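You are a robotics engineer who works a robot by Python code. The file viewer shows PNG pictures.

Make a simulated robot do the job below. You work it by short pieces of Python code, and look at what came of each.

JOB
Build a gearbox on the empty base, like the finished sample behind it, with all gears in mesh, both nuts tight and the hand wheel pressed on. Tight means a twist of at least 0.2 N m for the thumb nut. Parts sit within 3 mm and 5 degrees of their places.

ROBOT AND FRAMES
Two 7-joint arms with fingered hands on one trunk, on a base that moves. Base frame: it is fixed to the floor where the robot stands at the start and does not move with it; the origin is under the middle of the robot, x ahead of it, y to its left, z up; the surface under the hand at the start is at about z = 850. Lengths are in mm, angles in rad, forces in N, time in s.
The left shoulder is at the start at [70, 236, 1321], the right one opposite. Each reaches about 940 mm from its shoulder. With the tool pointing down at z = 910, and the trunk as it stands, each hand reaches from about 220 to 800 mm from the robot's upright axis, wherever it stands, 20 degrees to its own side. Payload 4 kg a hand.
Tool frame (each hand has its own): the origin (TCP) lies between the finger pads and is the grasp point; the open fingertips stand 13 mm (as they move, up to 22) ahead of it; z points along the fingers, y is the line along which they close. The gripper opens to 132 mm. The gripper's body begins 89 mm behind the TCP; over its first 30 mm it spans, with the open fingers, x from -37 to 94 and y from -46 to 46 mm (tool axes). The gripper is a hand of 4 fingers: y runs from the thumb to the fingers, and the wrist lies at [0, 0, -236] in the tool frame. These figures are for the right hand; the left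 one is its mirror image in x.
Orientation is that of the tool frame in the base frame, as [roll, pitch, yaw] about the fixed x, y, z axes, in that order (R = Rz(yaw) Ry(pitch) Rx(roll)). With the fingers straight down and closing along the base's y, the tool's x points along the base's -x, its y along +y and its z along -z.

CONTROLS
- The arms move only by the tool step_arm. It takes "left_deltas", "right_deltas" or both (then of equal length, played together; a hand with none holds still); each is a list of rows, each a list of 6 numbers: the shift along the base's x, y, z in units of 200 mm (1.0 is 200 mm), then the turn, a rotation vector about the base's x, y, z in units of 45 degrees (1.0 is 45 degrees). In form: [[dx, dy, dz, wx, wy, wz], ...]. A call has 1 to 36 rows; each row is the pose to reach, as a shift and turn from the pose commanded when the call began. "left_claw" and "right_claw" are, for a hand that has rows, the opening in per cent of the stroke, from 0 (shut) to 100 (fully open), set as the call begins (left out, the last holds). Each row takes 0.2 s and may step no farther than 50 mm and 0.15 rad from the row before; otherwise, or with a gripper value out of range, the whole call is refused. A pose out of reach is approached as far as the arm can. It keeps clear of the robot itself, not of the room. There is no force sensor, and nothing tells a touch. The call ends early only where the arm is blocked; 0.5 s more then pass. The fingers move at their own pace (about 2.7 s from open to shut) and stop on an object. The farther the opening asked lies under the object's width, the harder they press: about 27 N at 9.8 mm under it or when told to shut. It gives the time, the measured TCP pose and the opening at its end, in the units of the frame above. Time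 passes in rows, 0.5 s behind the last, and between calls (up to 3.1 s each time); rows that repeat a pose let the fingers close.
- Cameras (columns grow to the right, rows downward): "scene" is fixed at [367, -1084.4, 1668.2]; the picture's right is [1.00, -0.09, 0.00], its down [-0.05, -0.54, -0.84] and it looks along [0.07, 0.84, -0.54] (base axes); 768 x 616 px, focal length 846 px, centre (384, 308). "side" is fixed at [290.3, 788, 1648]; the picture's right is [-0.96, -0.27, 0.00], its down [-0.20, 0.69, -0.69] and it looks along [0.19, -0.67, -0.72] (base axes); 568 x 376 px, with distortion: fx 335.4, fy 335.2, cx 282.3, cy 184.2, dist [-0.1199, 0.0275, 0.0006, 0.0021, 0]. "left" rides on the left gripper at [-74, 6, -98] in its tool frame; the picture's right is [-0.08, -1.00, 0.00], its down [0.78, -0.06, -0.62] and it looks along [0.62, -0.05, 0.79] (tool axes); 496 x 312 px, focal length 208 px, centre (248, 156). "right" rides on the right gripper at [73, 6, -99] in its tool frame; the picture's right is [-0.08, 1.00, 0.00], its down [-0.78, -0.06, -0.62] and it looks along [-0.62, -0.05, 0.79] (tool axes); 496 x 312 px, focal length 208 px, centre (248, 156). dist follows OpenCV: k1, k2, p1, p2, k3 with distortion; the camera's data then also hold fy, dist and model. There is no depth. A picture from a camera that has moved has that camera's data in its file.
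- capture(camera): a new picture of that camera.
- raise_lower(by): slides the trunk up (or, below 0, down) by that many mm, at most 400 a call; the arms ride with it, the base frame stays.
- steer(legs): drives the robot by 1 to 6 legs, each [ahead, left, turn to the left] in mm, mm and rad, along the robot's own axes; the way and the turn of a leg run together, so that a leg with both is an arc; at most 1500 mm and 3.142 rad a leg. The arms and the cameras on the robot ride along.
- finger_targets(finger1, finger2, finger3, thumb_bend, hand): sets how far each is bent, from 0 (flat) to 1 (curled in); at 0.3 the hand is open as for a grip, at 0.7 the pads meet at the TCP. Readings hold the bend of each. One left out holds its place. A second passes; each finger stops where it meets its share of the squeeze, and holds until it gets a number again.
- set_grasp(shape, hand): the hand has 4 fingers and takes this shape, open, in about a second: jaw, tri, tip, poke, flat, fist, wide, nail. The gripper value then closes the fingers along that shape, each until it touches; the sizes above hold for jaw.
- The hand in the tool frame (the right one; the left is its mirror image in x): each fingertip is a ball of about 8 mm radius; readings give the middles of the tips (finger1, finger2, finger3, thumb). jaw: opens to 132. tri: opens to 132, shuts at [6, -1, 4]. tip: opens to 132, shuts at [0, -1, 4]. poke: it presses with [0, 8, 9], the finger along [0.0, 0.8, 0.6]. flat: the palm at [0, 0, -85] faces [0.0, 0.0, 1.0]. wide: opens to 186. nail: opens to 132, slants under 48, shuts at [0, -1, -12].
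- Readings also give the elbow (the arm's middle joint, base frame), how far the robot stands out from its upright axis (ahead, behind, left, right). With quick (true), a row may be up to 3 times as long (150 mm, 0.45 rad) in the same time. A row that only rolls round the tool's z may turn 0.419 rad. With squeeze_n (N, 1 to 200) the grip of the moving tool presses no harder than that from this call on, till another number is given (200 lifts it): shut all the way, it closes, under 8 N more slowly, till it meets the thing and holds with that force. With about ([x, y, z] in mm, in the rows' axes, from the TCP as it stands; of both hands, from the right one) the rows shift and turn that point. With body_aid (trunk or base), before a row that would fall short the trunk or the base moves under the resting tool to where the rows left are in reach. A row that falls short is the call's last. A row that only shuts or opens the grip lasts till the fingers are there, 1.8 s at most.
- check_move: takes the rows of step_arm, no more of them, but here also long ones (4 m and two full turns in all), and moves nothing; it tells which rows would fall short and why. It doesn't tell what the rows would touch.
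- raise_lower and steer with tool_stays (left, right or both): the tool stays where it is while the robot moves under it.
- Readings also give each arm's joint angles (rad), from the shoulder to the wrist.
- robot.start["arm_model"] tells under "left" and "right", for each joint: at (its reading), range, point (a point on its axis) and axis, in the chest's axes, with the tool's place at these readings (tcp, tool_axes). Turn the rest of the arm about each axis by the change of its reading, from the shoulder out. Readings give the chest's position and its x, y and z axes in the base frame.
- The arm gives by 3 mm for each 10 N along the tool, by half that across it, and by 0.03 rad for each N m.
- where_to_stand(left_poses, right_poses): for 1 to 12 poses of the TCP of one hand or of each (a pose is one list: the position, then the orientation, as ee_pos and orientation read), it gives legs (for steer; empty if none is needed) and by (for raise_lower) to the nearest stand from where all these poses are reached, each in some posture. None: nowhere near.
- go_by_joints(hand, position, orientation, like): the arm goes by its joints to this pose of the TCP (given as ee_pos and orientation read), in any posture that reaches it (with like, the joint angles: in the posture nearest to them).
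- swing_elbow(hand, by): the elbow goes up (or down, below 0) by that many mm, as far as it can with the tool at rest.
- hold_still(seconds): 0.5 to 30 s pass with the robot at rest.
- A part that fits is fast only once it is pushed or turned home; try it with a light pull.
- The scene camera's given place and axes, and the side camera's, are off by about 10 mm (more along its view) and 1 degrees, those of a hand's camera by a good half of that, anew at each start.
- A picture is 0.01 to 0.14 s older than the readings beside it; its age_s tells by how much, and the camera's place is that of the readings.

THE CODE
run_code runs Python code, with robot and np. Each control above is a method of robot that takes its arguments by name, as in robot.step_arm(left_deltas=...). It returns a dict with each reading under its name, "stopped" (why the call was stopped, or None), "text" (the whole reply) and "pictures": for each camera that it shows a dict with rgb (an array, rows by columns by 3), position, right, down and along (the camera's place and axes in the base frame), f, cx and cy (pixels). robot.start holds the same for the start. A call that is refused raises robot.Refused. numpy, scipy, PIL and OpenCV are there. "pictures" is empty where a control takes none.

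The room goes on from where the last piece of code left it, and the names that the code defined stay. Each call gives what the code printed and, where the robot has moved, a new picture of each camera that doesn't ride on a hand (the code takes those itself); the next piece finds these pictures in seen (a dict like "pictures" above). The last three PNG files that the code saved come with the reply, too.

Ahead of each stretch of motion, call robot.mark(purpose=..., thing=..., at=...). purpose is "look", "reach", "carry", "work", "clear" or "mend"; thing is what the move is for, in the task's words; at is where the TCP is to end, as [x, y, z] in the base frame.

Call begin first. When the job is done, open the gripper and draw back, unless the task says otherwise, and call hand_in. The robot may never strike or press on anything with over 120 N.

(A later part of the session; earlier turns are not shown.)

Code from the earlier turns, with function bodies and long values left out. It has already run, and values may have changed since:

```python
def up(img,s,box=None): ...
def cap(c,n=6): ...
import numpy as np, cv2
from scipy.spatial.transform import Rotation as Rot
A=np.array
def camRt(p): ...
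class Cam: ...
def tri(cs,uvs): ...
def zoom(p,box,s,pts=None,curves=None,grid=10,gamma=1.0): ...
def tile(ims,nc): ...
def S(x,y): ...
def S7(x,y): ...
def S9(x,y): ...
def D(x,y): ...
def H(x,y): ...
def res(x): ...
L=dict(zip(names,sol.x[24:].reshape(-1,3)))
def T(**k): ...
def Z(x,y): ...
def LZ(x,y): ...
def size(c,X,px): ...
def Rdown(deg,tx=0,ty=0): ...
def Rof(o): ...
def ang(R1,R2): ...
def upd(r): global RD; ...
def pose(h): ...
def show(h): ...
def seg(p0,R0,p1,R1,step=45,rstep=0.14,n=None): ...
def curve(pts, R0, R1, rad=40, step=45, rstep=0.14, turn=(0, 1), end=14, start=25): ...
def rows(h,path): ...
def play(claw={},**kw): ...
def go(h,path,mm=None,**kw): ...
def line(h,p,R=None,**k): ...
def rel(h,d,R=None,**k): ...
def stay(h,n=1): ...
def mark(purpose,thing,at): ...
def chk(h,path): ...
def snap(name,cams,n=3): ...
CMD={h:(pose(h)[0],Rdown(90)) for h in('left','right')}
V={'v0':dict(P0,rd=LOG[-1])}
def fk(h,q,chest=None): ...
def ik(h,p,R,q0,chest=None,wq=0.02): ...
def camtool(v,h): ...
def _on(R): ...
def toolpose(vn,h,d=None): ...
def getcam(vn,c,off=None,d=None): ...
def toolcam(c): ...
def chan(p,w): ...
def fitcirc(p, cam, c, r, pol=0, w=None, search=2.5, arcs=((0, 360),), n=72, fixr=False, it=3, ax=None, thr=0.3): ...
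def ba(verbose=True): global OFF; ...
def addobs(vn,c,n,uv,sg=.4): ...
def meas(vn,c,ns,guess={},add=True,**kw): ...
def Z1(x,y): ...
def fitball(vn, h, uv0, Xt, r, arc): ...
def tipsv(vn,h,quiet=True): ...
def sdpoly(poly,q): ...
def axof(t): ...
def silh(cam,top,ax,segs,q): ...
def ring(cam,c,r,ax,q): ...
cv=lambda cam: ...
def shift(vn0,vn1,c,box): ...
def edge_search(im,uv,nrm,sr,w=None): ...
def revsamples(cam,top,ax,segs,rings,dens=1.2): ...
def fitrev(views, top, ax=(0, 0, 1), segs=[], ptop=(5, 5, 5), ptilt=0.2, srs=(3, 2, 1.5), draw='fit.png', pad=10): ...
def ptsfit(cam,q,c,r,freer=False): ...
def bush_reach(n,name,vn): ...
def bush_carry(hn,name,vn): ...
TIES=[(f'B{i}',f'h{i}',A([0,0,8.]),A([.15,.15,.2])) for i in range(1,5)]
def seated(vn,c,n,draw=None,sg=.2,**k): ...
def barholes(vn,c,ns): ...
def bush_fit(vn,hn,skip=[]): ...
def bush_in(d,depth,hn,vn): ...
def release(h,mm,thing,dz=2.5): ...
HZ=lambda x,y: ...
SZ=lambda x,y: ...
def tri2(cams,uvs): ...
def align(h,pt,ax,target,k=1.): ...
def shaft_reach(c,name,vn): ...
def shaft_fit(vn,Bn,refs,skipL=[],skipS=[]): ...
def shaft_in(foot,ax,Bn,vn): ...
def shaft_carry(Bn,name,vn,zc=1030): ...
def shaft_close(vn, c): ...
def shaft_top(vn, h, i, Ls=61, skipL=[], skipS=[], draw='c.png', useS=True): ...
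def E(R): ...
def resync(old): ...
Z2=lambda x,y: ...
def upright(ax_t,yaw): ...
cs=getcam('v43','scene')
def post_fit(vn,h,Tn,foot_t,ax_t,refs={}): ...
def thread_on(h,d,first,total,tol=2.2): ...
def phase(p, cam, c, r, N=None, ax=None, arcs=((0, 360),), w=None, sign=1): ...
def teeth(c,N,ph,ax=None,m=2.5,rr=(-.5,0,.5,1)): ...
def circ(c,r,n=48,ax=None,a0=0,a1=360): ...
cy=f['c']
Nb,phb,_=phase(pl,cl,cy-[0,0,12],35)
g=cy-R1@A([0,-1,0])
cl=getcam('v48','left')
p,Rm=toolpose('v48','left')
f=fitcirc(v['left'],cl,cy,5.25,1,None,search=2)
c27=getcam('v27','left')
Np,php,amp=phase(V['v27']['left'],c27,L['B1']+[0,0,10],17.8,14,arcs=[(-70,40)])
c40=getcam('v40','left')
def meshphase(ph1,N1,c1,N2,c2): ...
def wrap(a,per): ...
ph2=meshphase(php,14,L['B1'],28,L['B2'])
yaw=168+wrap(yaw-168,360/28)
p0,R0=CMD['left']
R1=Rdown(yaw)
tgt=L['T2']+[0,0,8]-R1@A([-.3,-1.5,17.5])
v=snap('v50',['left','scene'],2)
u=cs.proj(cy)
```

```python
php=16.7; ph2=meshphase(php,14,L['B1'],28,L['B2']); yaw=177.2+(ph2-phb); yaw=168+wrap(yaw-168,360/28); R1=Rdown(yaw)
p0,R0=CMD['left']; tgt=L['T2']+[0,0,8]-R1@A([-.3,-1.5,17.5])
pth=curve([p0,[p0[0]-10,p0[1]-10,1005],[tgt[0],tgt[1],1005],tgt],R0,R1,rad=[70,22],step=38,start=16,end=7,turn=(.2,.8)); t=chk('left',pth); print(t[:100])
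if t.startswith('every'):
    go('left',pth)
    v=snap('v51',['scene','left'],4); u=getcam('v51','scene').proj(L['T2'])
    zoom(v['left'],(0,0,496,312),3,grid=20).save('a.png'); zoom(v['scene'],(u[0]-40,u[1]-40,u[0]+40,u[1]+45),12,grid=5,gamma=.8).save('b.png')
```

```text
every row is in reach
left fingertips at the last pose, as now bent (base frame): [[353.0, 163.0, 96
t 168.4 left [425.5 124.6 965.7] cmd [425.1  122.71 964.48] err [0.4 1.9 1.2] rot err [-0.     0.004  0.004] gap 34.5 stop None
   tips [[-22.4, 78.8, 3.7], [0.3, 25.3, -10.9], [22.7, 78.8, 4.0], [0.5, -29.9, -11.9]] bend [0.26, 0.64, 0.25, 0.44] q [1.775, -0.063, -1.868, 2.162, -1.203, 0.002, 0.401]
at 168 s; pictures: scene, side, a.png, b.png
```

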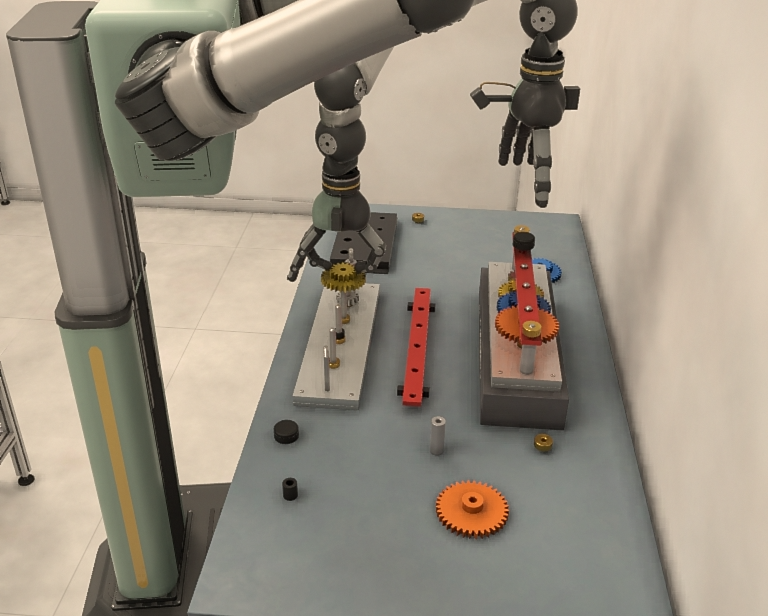

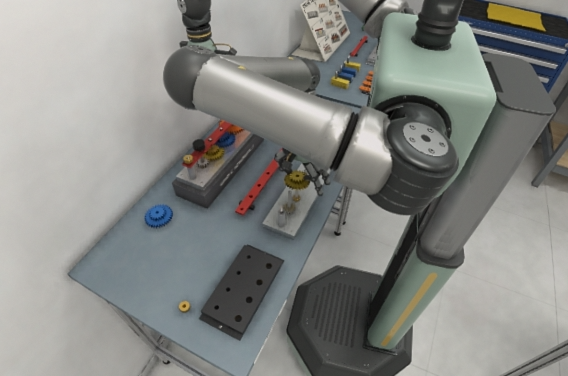

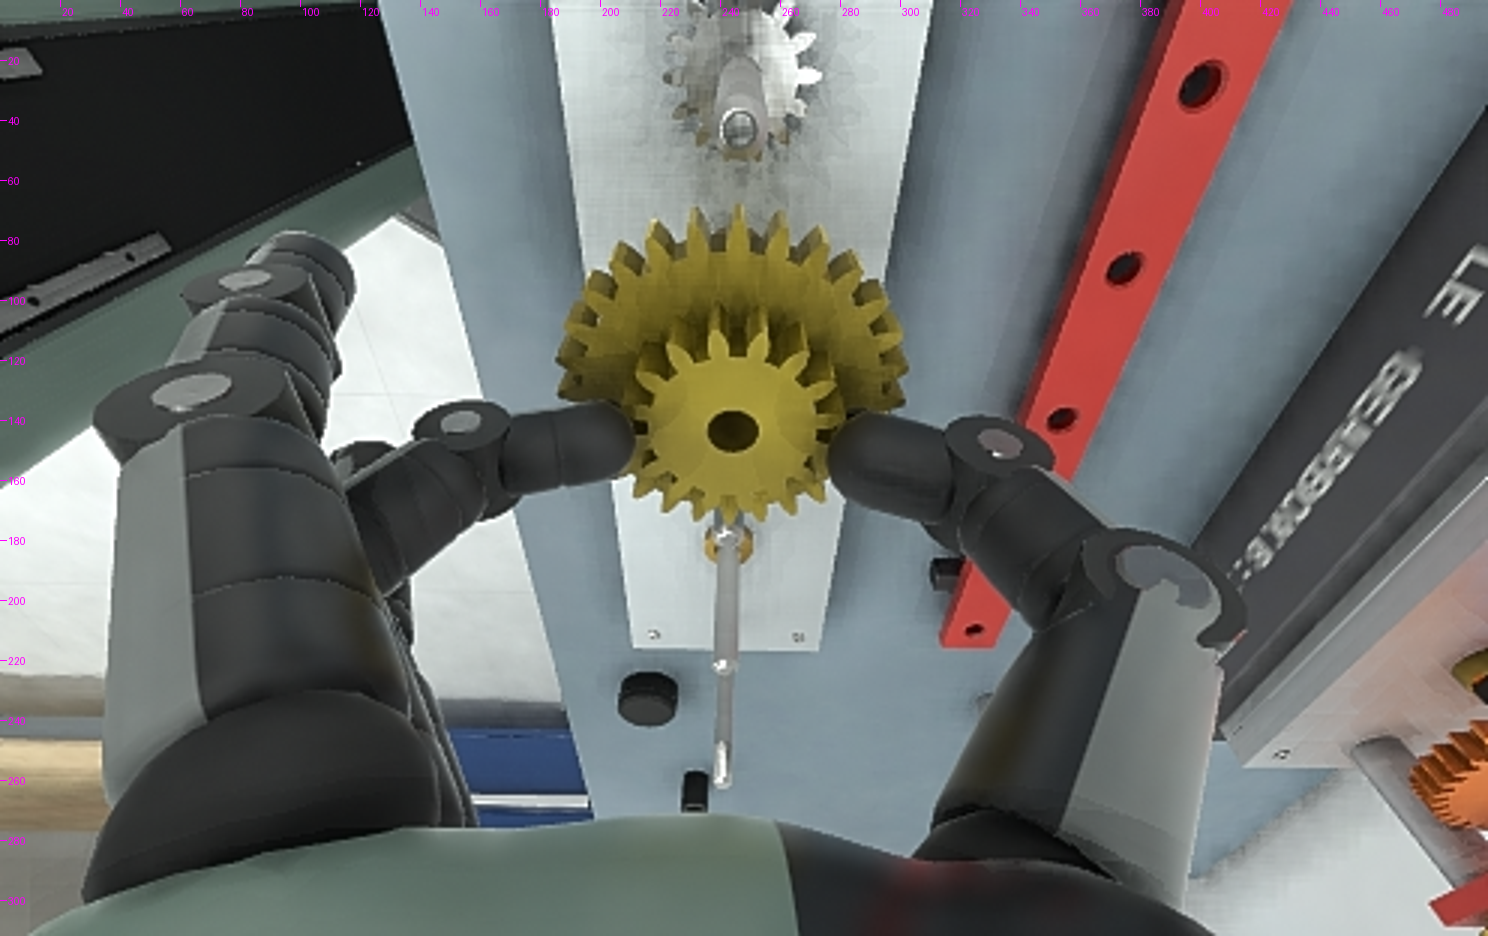

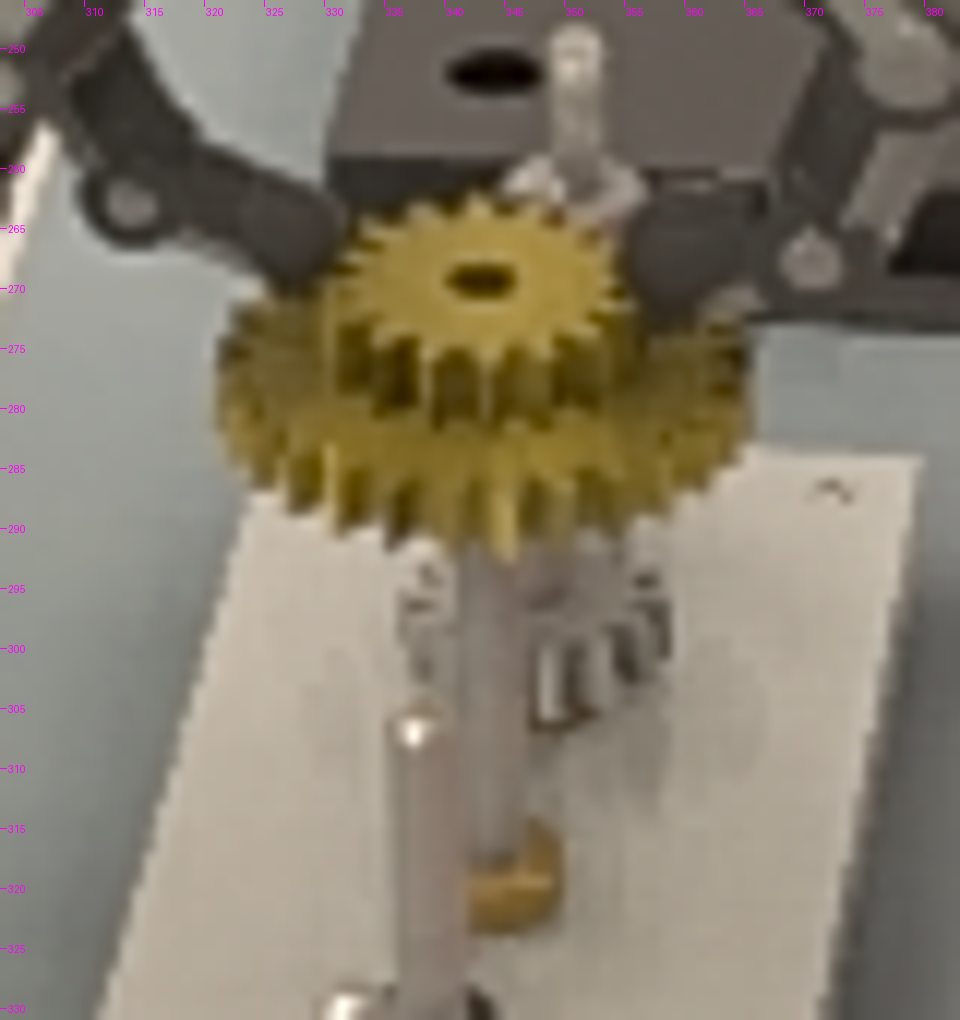

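```python
v=V['v51']
for n,uv in dict(cNR=H(633,648),cFR=H(819,651),studR=H(723,783)).items(): addobs('v51','left',n,uv,.4)
def barholes(vn,c,ns,r0=6.4):
    cam=getcam(vn,c)
    for n in ns:
        g=fitcirc(V[vn][c],cam,L[n],5.3,1,[1,0,0],search=1.5,it=1)
        g=fitcirc(V[vn][c],cam,g['c'],r0,1,[1,0,0],search=.6,it=2); print(n,g['uv'].round(1),round(g['r'],2),round(g['mad'],2),(g['c']-L[n]).round(2))
        if abs(g['r']-r0)<.3: addobs(vn,c,n,g['uv'],.3)
barholes('v51','left',['r1','r2'])
addobs('v51','left','T1',H(738,130),.3); addobs('v27','left','T1',(247,55),.3); addobs('v40','left','T1',H(379,439),.4)
addobs('v37','left','T2',H(739,76),.3); addobs('v30','left','T2',H(735,82),.3); addobs('v43','left','T2',H(698,551),.6)
TIES+=[('T1','B1',A([0,0,80.]),A([.6,.6,.3])),('T2','B2',A([0,0,61.]),A([.6,.6,.3]))]
ba(); cl=getcam('v51','left'); cs=getcam('v51','scene'); p,Rm=toolpose('v51','left'); print(L['T1']-L['B1'],L['T2']-L['B2'])
top,ax=fitrev([dict(p=v['left'],cam=cl,rings=[(0,5.25)]),dict(p=v['scene'],cam=cs,rings=[(0,5.1)],k=.6)],p+Rm@A([-.3,-1.5,-5]),ptilt=1e-3,ptop=(1.5,1.5,1))
print('in tool',Rm.T@(top-p),'foot-T2',top-[0,0,22]-L['T2'])
_,phg,_=phase(v['left'],cl,top-[0,0,12],35,28,arcs=[(0,160)]); _,phgs,_=phase(v['left'],cl,top,20,16,arcs=[(20,140)]); _,php2,_=phase(v['left'],cl,L['B1']+[0,0,10],17.8,14,arcs=[(-60,40)])
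print(phg,phgs,php2,meshphase(php2,14,L['B1'],28,L['B2']))
zoom(v['left'],(175,0,315,185),7,curves=[cl.proj(teeth(top,16,phgs)),cl.proj(teeth(top-[0,0,12],28,phg)),cl.proj(teeth(L['B1']+[0,0,10],14,php2))]).save('a.png')
```

```text
r1 [401.2  29.2] 6.53 0.09 [0.6  0.65 0.  ]
r2 [375.5  90.4] 6.52 0.1 [0.85 0.84 0.  ]
scene [ 4.37 -1.28 -5.61] [-0.     0.013 -0.004] sd [2.1 1.5 2.1]
side [-2.83 -1.87  9.86] [-0.006  0.01   0.005] sd [2.3 2.7 1.7]
left [ 4.06  7.18 -6.45] [-0.005 -0.     0.009] sd [0.4 0.4 0.6]
right [2.86 5.87 7.73] [-0.002  0.006  0.002] sd [0.5 0.5 0.6]
('v51', 'left') rms 0.14 bad [] d [-0.48 -0.8  -0.22] [ 0.4  0.1 -0.2]
[-0.308  0.236 79.726] [ 0.118  0.293 61.077]
fit top [426.73 123.82 970.6 ] tilt [-0. -0.] sd [0.094 0.184 0.249 0.001 0.001] mad 0.17
in tool [-0.392 -1.649 -5.135] foot-T2 [0.218 0.96  9.685]
2.5310996851122174 21.654184854163866 17.281763383985243 1.23204969485284
at 168 s; pictures: fit.png, a.png
```

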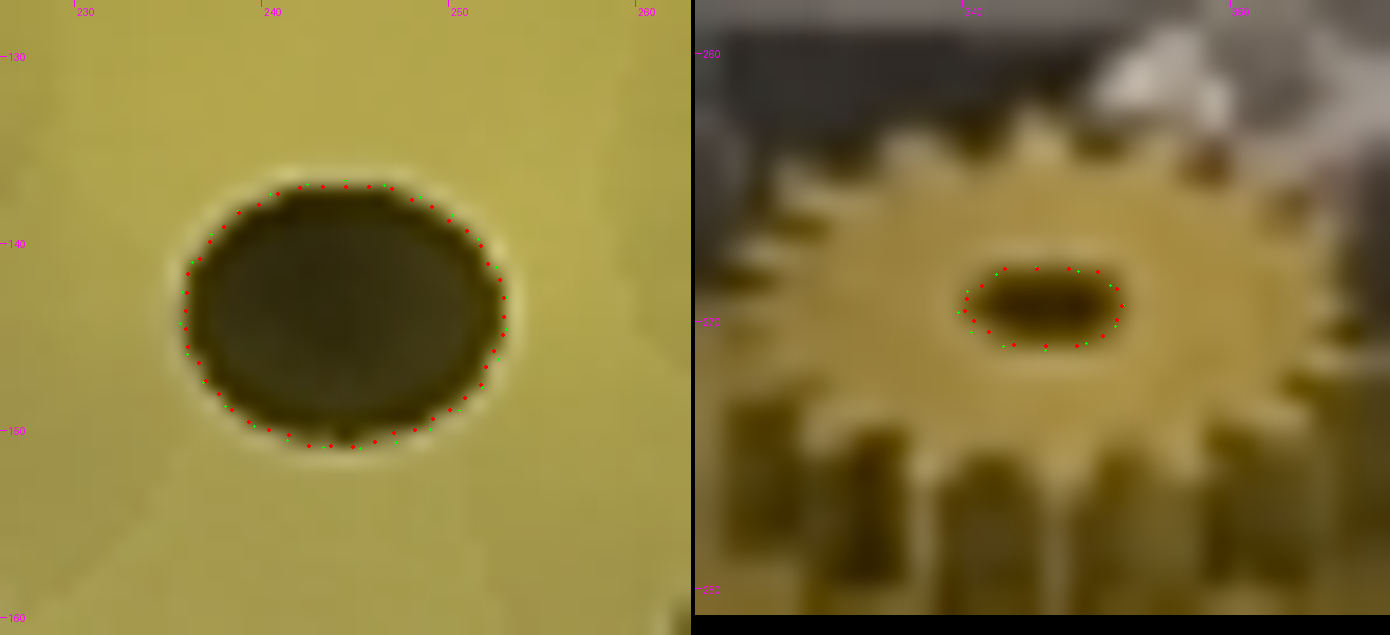

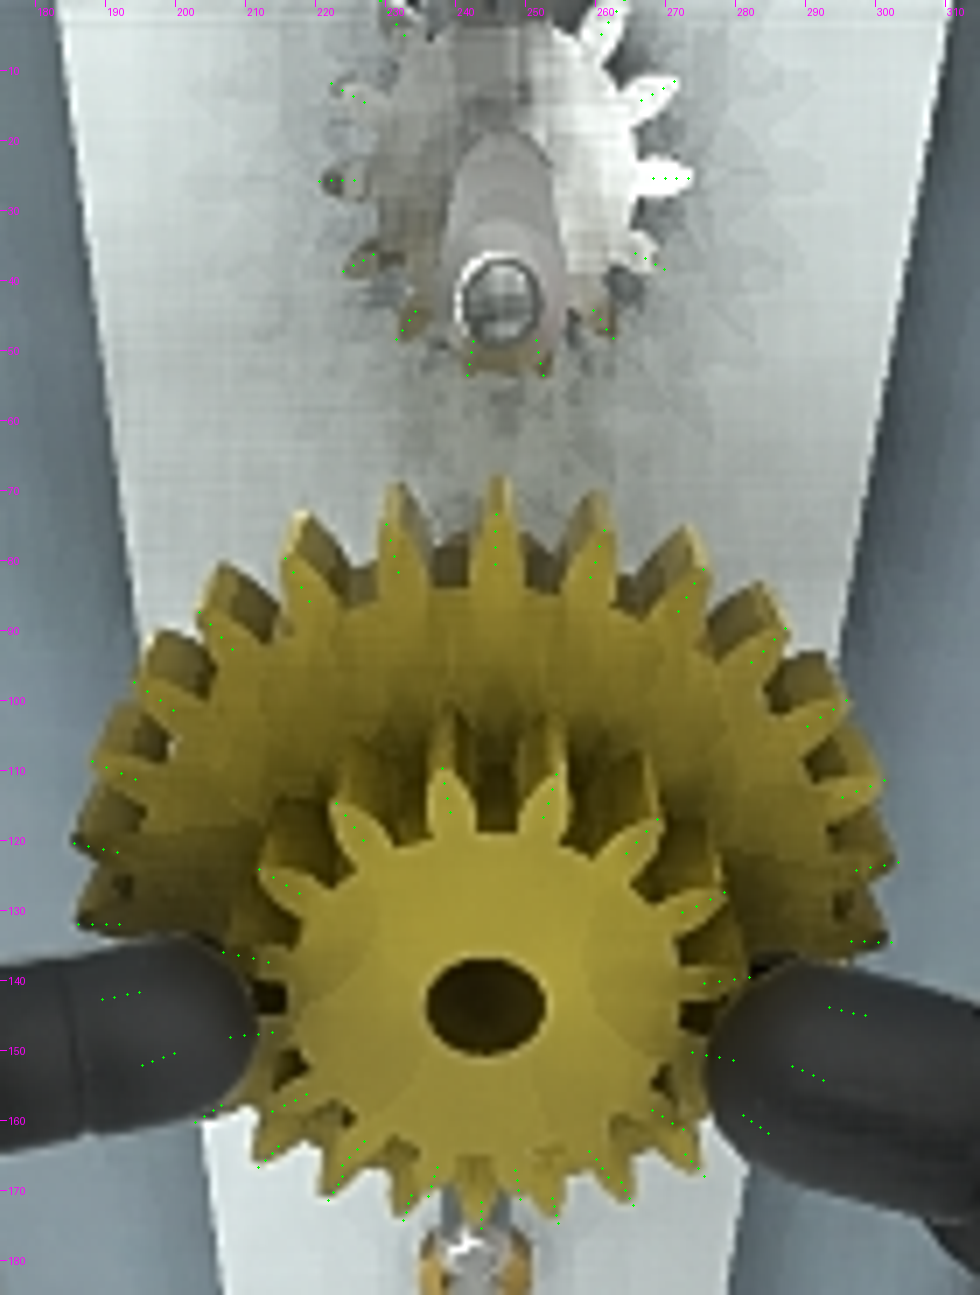

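```python
def Rz(deg): return Rot.from_rotvec([0,0,np.radians(deg)]).as_matrix()
def gear_on(h,d,dyaw,gap,drop,vn):
    p0,R=CMD[h]; R1=Rz(dyaw)@R; d=A([*d,0.]); e0=max((pose(h)[0]-p0)[2],0)
    go(h,[(p0+d+[0,0,-z],R1) for z in (gap-5,gap-2,gap+1,gap+4,gap+9)])
    if (pose(h)[0]-CMD[h][0])[2]-e0>2.2: print('BLOCKED'); return False
    t=gap+drop
    go(h,curve([CMD[h][0],p0+d+[0,0,-(t-12)]],R1,R1,step=15,start=10,end=6)+[(p0+d+[0,0,-(t-z)],R1) for z in (9,6,3,0,-1.5)])
    v=snap(vn,[h,'scene'],3); u=getcam(vn,'scene').proj(pose(h)[0])
    zoom(v[h],(160,0,330,190),6.5,gamma=.8).save('a.png'); zoom(v['scene'],(u[0]-45,u[1]-35,u[0]+45,u[1]+35),12,gamma=.8).save('b.png'); return True
gear_on('left',[-.2,-.8],-.8,9.3,61,'v52')
```

```text
t 169.8 left [426.3 122.  946.9] cmd [424.9  121.91 946.18] err [1.4 0.1 0.7] rot err [0.002 0.005 0.002] gap 34.0 stop None
   tips [[-22.4, 78.8, 3.7], [0.5, 24.1, -9.7], [22.7, 78.8, 4.0], [0.2, -29.5, -12.3]] bend [0.26, 0.64, 0.25, 0.44] q [1.74, -0.077, -1.908, 2.135, -1.187, -0.037, 0.367]
t 171.8 left [425.7 122.5 895.5] cmd [424.9  121.91 892.68] err [0.8 0.6 2.8] rot err [0.002 0.005 0.002] gap 34.1 stop None
   tips [[-22.4, 78.8, 3.7], [0.5, 24.1, -9.7], [22.7, 78.8, 4.0], [0.2, -29.5, -12.3]] bend [0.26, 0.64, 0.25, 0.44] q [1.635, -0.105, -2.014, 2.056, -1.14, -0.143, 0.305]
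at 172 s; pictures: scene, side, a.png, b.png
```

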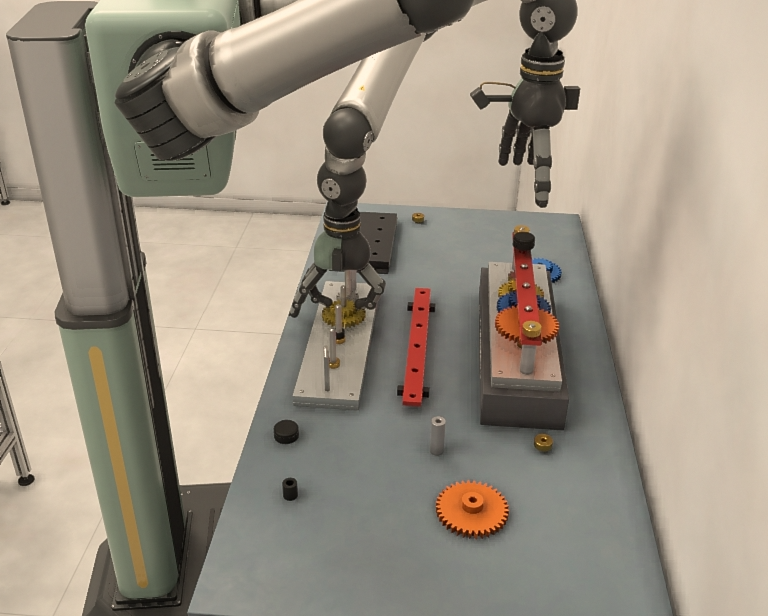

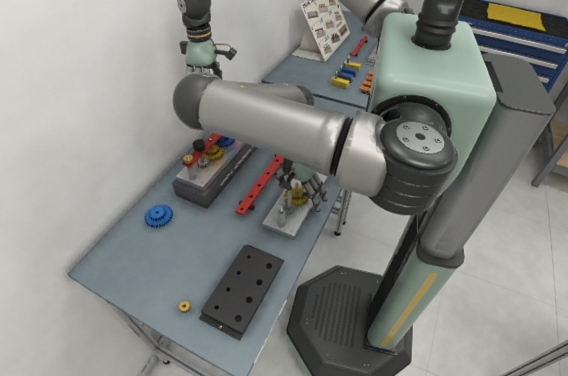

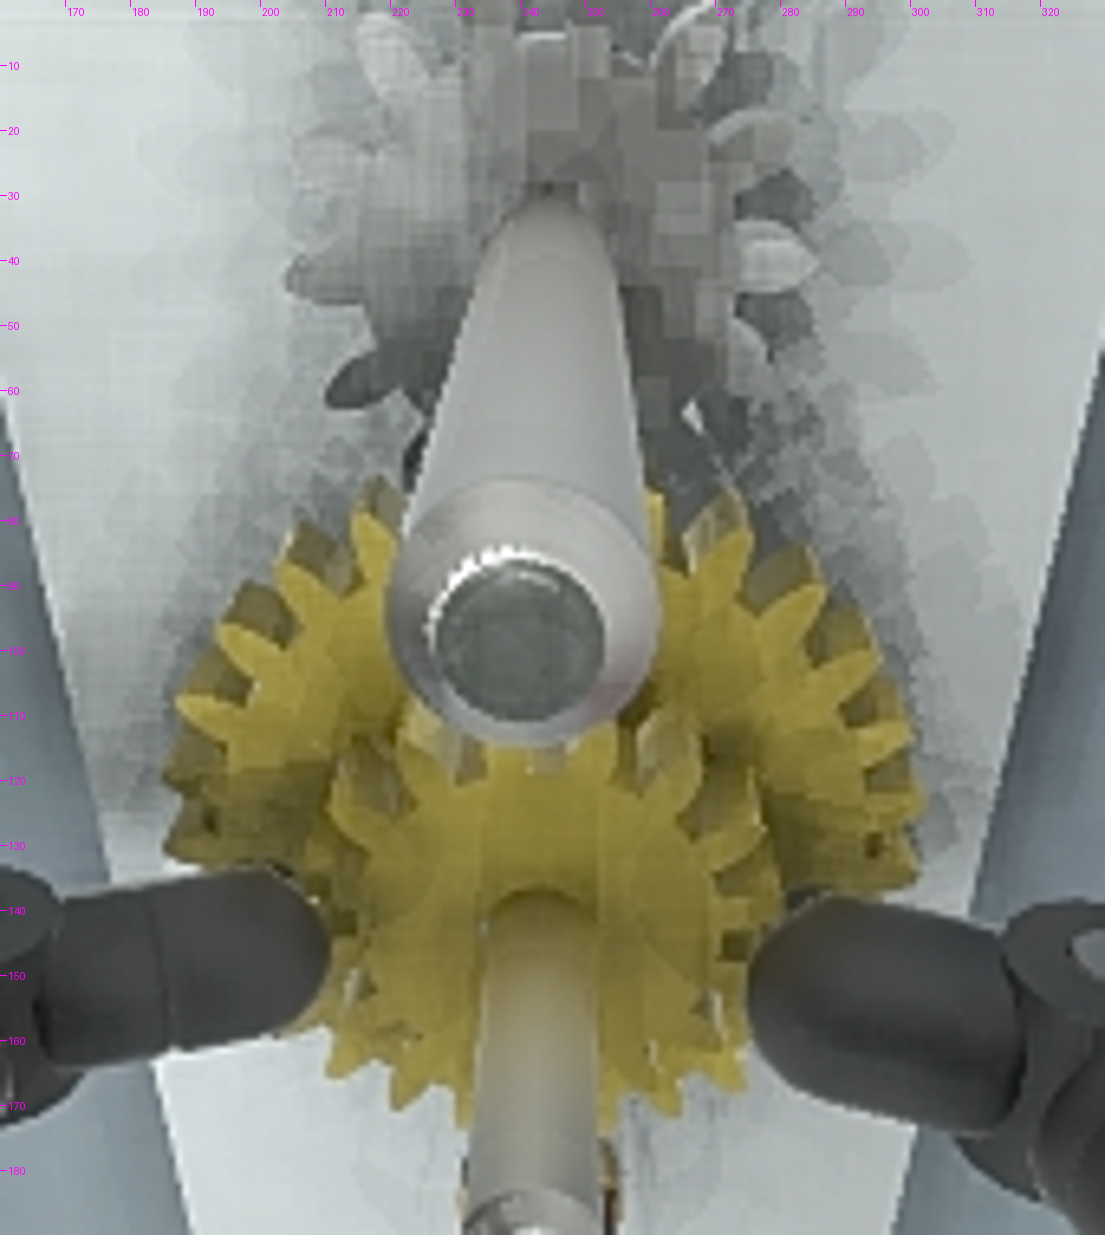

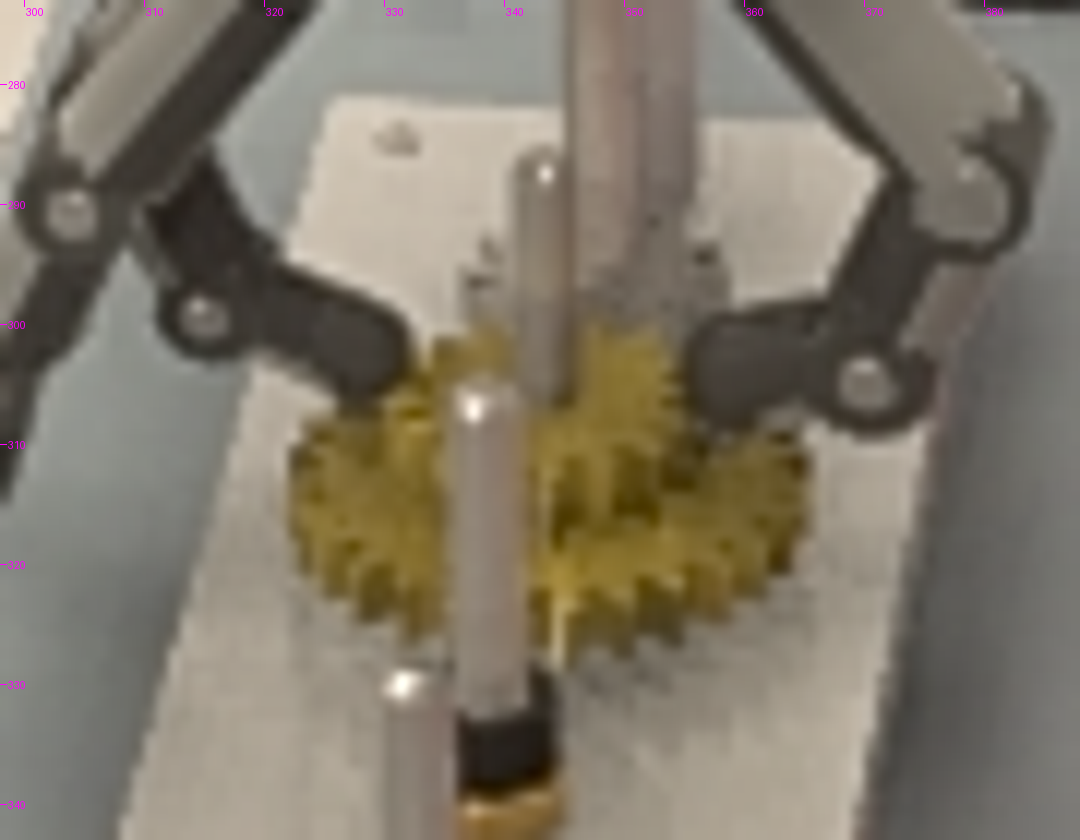

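```python
release('left',56,'yellow gear',3.5)
p0,R0=CMD['left']; R1=Rdown(166); g=L['blue']-R1@A([0,-1,0]); g[2]=893; mark('reach','blue gear',[g[0],g[1],866])
pth=curve([p0,[p0[0],p0[1],990],[620,310,985],[g[0],g[1]+8,950],g],R0,R1,rad=[25,90,35],step=42,start=12,end=7,turn=(.2,.6)); t=chk('left',pth); print(t[:200])
if t.startswith('every'):
    go('left',pth,mm=61)
    v=snap('v53',['left','scene'],4); cl=getcam('v53','left'); pl=v['left']
    f=fitcirc(pl,cl,L['blue'],5.3,1,None,search=2.5); cb=f['c']; print(cb,f['r'],f['mad'])
    Ns,phs,_=phase(pl,cl,cb,22.5); Nb,phb,_=phase(pl,cl,cb-[0,0,12],40); print(Ns,phs,Nb,phb)
    zoom(pl,(120,20,400,230),5,curves=[cl.proj(teeth(cb,Ns,phs)),cl.proj(teeth(cb-[0,0,12],Nb,phb))]).save('a.png')
    p,Rm=toolpose('v53','left'); print(Rm.T@(cb-p))
```

```text
every row is in reach
left fingertips at the last pose, as now bent (base frame): [[740.0, 329.0, 890.0], [786.0, 294.0, 903.0], [728.0, 285.0, 890.0], [842.0, 280.0, 905.0]]
t 177.2 left [813.  286.  893.3] cmd [811.94 287.42 893.  ] err [ 1.1 -1.4  0.3] rot err [0.    0.005 0.006] gap 61.0 stop None
   tips [[-22.5, 102.0, -11.8], [0.4, 39.2, -2.2], [22.8, 103.3, -12.3], [0.1, -40.0, -3.8]] bend [0.02, 0.53, 0.01, 0.42] q [1.6, 0.052, -2.238, 0.827, -1.065, 0.454, -0.923]
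[813.174 286.003 871.928] 5.137509152969952 0.046759637099449414
teeth [(18, np.float64(43.2)), (17, np.float64(16.7)), (19, np.float64(15.5))]
teeth [(32, np.float64(34.1)), (31, np.float64(21.0)), (33, np.float64(15.8))]
18 3.3247245144661957 32 7.723043995596477
[-0.065 -0.267 21.371]
at 177 s; pictures: scene, side, a.png
```

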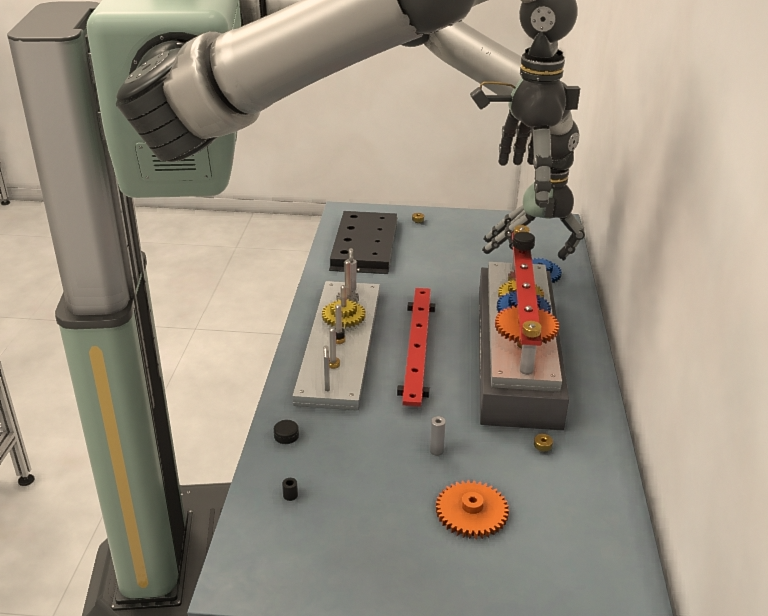

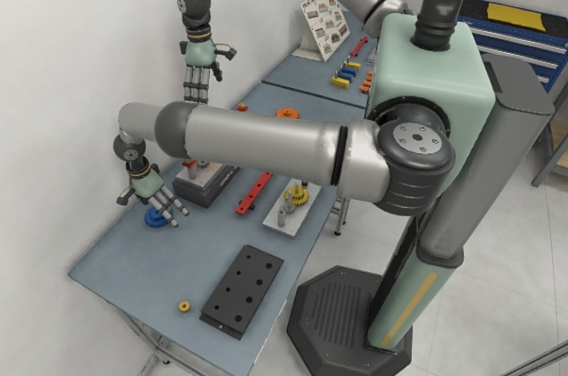

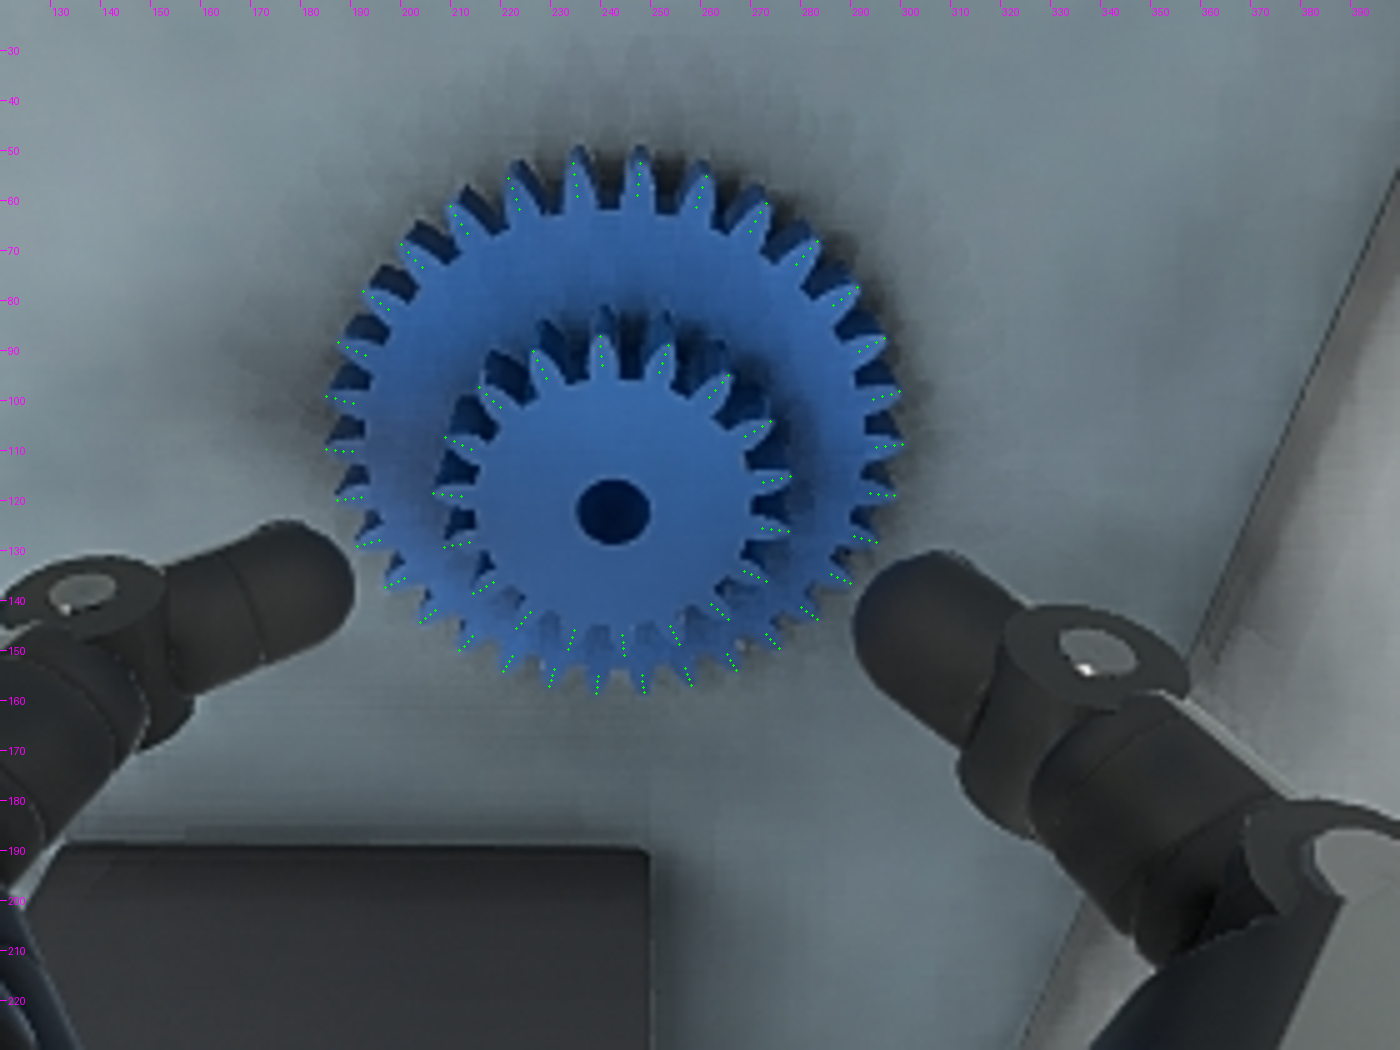

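```python
p0,R0=CMD['left']; R1=Rdown(173.1); g=cb-R1@A([0,-.8,0]); g[2]=866.6; g[:2]-=0.5*(pose('left')[0]-p0)[:2]
go('left',curve([p0,g+[0,0,12],g],R0,R1,rad=10,step=9,start=6,end=4,turn=(0,.55)),mm=56.5)
v=snap('v54',['left'],2); cl=getcam('v54','left'); p,Rm=toolpose('v54','left')
f=fitcirc(v['left'],cl,cb,5.2,1,None,search=2); t=Rm.T@(f['c']-p); print(t)
zoom(v['left'],(150,60,340,200),5,gamma=.7).save('a.png')
if abs(t[0])<1.3 and abs(t[1]+1)<2:
    p0,R0=CMD['left']; dz=min(0,866.0-p[2])
    go('left',[(p0+[0,0,dz*k],R0) for k in (.3,.8,1,1)],mm=0,squeeze_n=14)
    v=snap('v55',['left'],2); zoom(v['left'],(150,60,340,200),5,gamma=.7).save('b.png')
```

```text
t 178.4 left [811.2 286.8 866.1] cmd [811.85 286.81 866.6 ] err [-0.6 -0.  -0.5] rot err [0.001 0.003 0.   ] gap 56.3 stop None
   tips [[-22.5, 102.0, -11.8], [-0.3, 34.4, -4.7], [23.0, 100.5, -10.0], [0.0, -36.1, -7.1]] bend [0.01, 0.56, 0.02, 0.42] q [1.532, 0.023, -2.234, 0.737, -1.059, 0.445, -0.846]
[-1.159 -0.101 -5.827]
t 180.7 left [812.8 287.7 867.4] cmd [811.85 286.81 866.5 ] err [1.  0.9 0.9] rot err [0.001 0.002 0.   ] gap 39.8 stop None
   tips [[-23.3, 87.1, 0.7], [0.1, 29.5, -9.6], [22.5, 82.9, 1.1], [0.3, -31.2, -11.5]] bend [0.15, 0.61, 0.21, 0.43] q [1.534, 0.026, -2.232, 0.742, -1.058, 0.442, -0.845]
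at 181 s; pictures: scene, side, a.png, b.png
```

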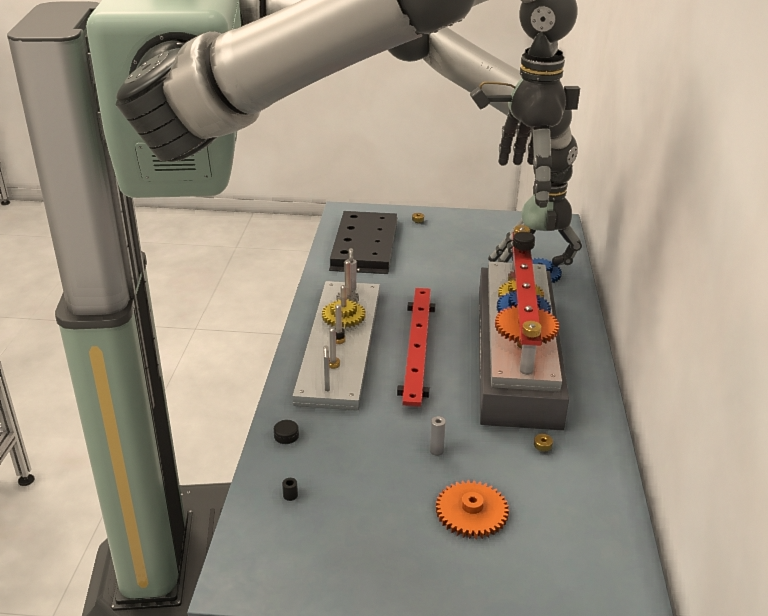

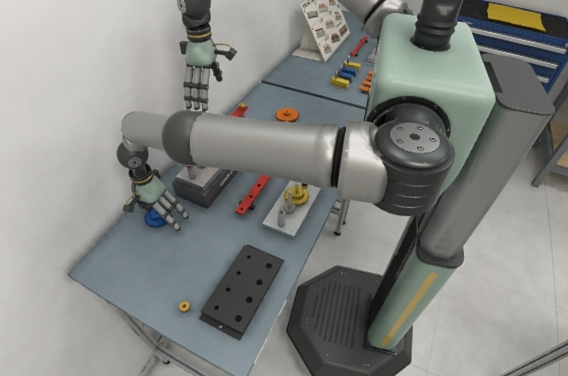

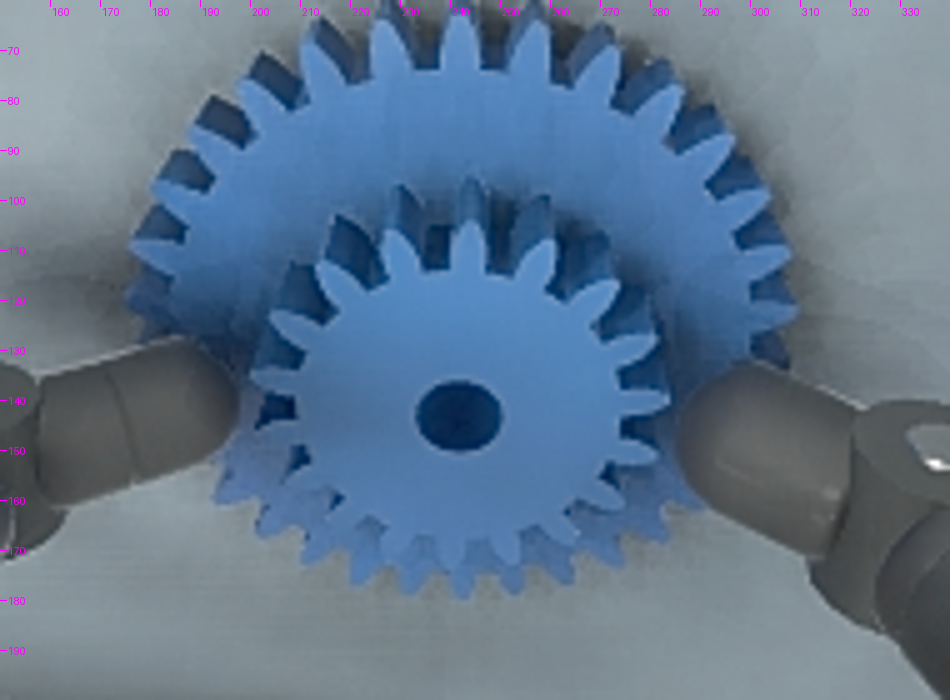

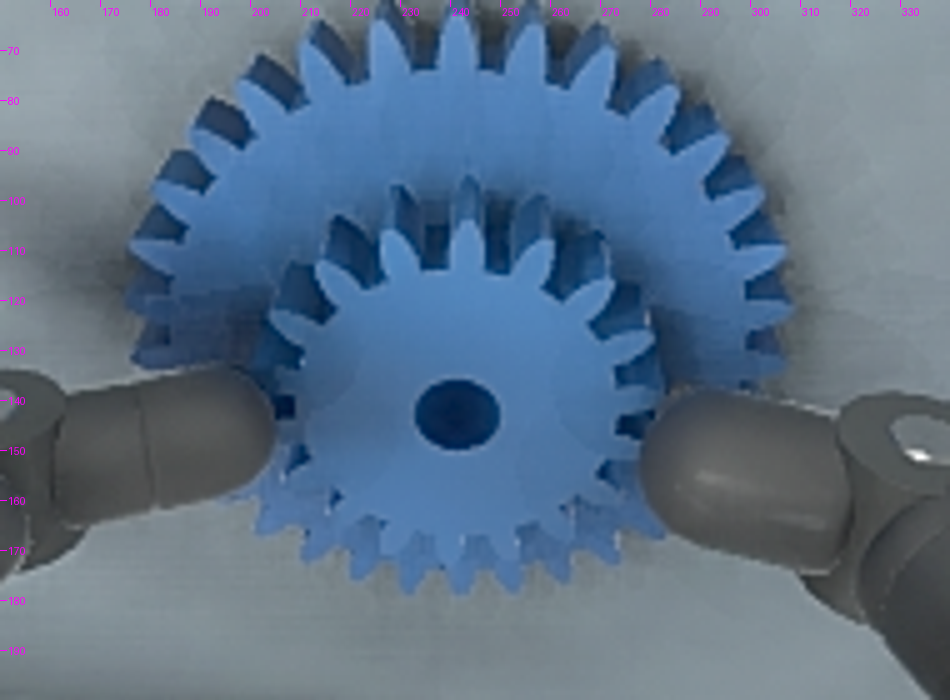

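```python
ph3=meshphase(phgs-.8,16,L['B2'],32,L['B3']); yaw=173.1+(ph3-phb); yaw=168+wrap(yaw-168,360/32); R1=Rdown(yaw); print(ph3,yaw)
p0,R0=CMD['left']; tgt=L['T3']+[0,0,8]-R1@A([-.6,-.5,17.5]); mark('carry','blue gear',tgt-[0,0,57])
go('left',[(p0+[0,0,z],R0) for z in (4,10,18,28)])
v=snap('v56',['left'],2); zoom(v['left'],(150,50,340,200),5,gamma=.7).save('c.png')
if abs(RD['left_finger_gap']-39.5)<2:
    p0,R0=CMD['left']
    pth=curve([p0,[p0[0]-10,p0[1]+10,985],[620,310,1005],[tgt[0],tgt[1],1005],tgt],R0,R1,rad=[55,90,22],step=38,start=16,end=7,turn=(.2,.8)); t=chk('left',pth); print(t[:200])
    if t.startswith('every'):
        go('left',pth)
        v=snap('v57',['scene','left'],4); u=getcam('v57','scene').proj(L['T3'])
        zoom(v['left'],(0,0,496,312),3,grid=20).save('a.png'); zoom(v['scene'],(u[0]-40,u[1]-40,u[0]+40,u[1]+45),12,grid=5,gamma=.8).save('b.png')
```

```text
2.059753491377492 167.436709495781
t 182.0 left [811.1 288.4 893.6] cmd [811.85 286.81 894.5 ] err [-0.7  1.6 -0.9] rot err [0.001 0.003 0.   ] gap 39.1 stop None
   tips [[-22.3, 82.9, 2.3], [-0.7, 28.3, -9.7], [23.1, 77.6, 3.9], [0.3, -31.2, -11.5]] bend [0.19, 0.62, 0.26, 0.43] q [1.59, 0.058, -2.203, 0.813, -1.096, 0.433, -0.834]
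every row is in reach
left fingertips at the last pose, as now bent (base frame): [[339.0, 104.0, 963.0], [388.0, 70.0, 975.0], [334.0, 58.0, 961.0], [445.0, 57.0, 977.0]]
t 186.8 left [415.   62.8 965.8] cmd [415.15  63.51 964.51] err [-0.2 -0.7  1.3] rot err [-0.     0.008  0.003] gap 38.7 stop None
   tips [[-22.3, 82.9, 2.3], [0.1, 29.5, -10.1], [23.1, 77.6, 3.9], [0.1, -30.8, -12.9]] bend [0.19, 0.61, 0.26, 0.44] q [1.792, -0.229, -1.85, 2.007, -1.182, 0.063, 0.431]
at 187 s; pictures: scene, side, c.png, a.png, b.png
```

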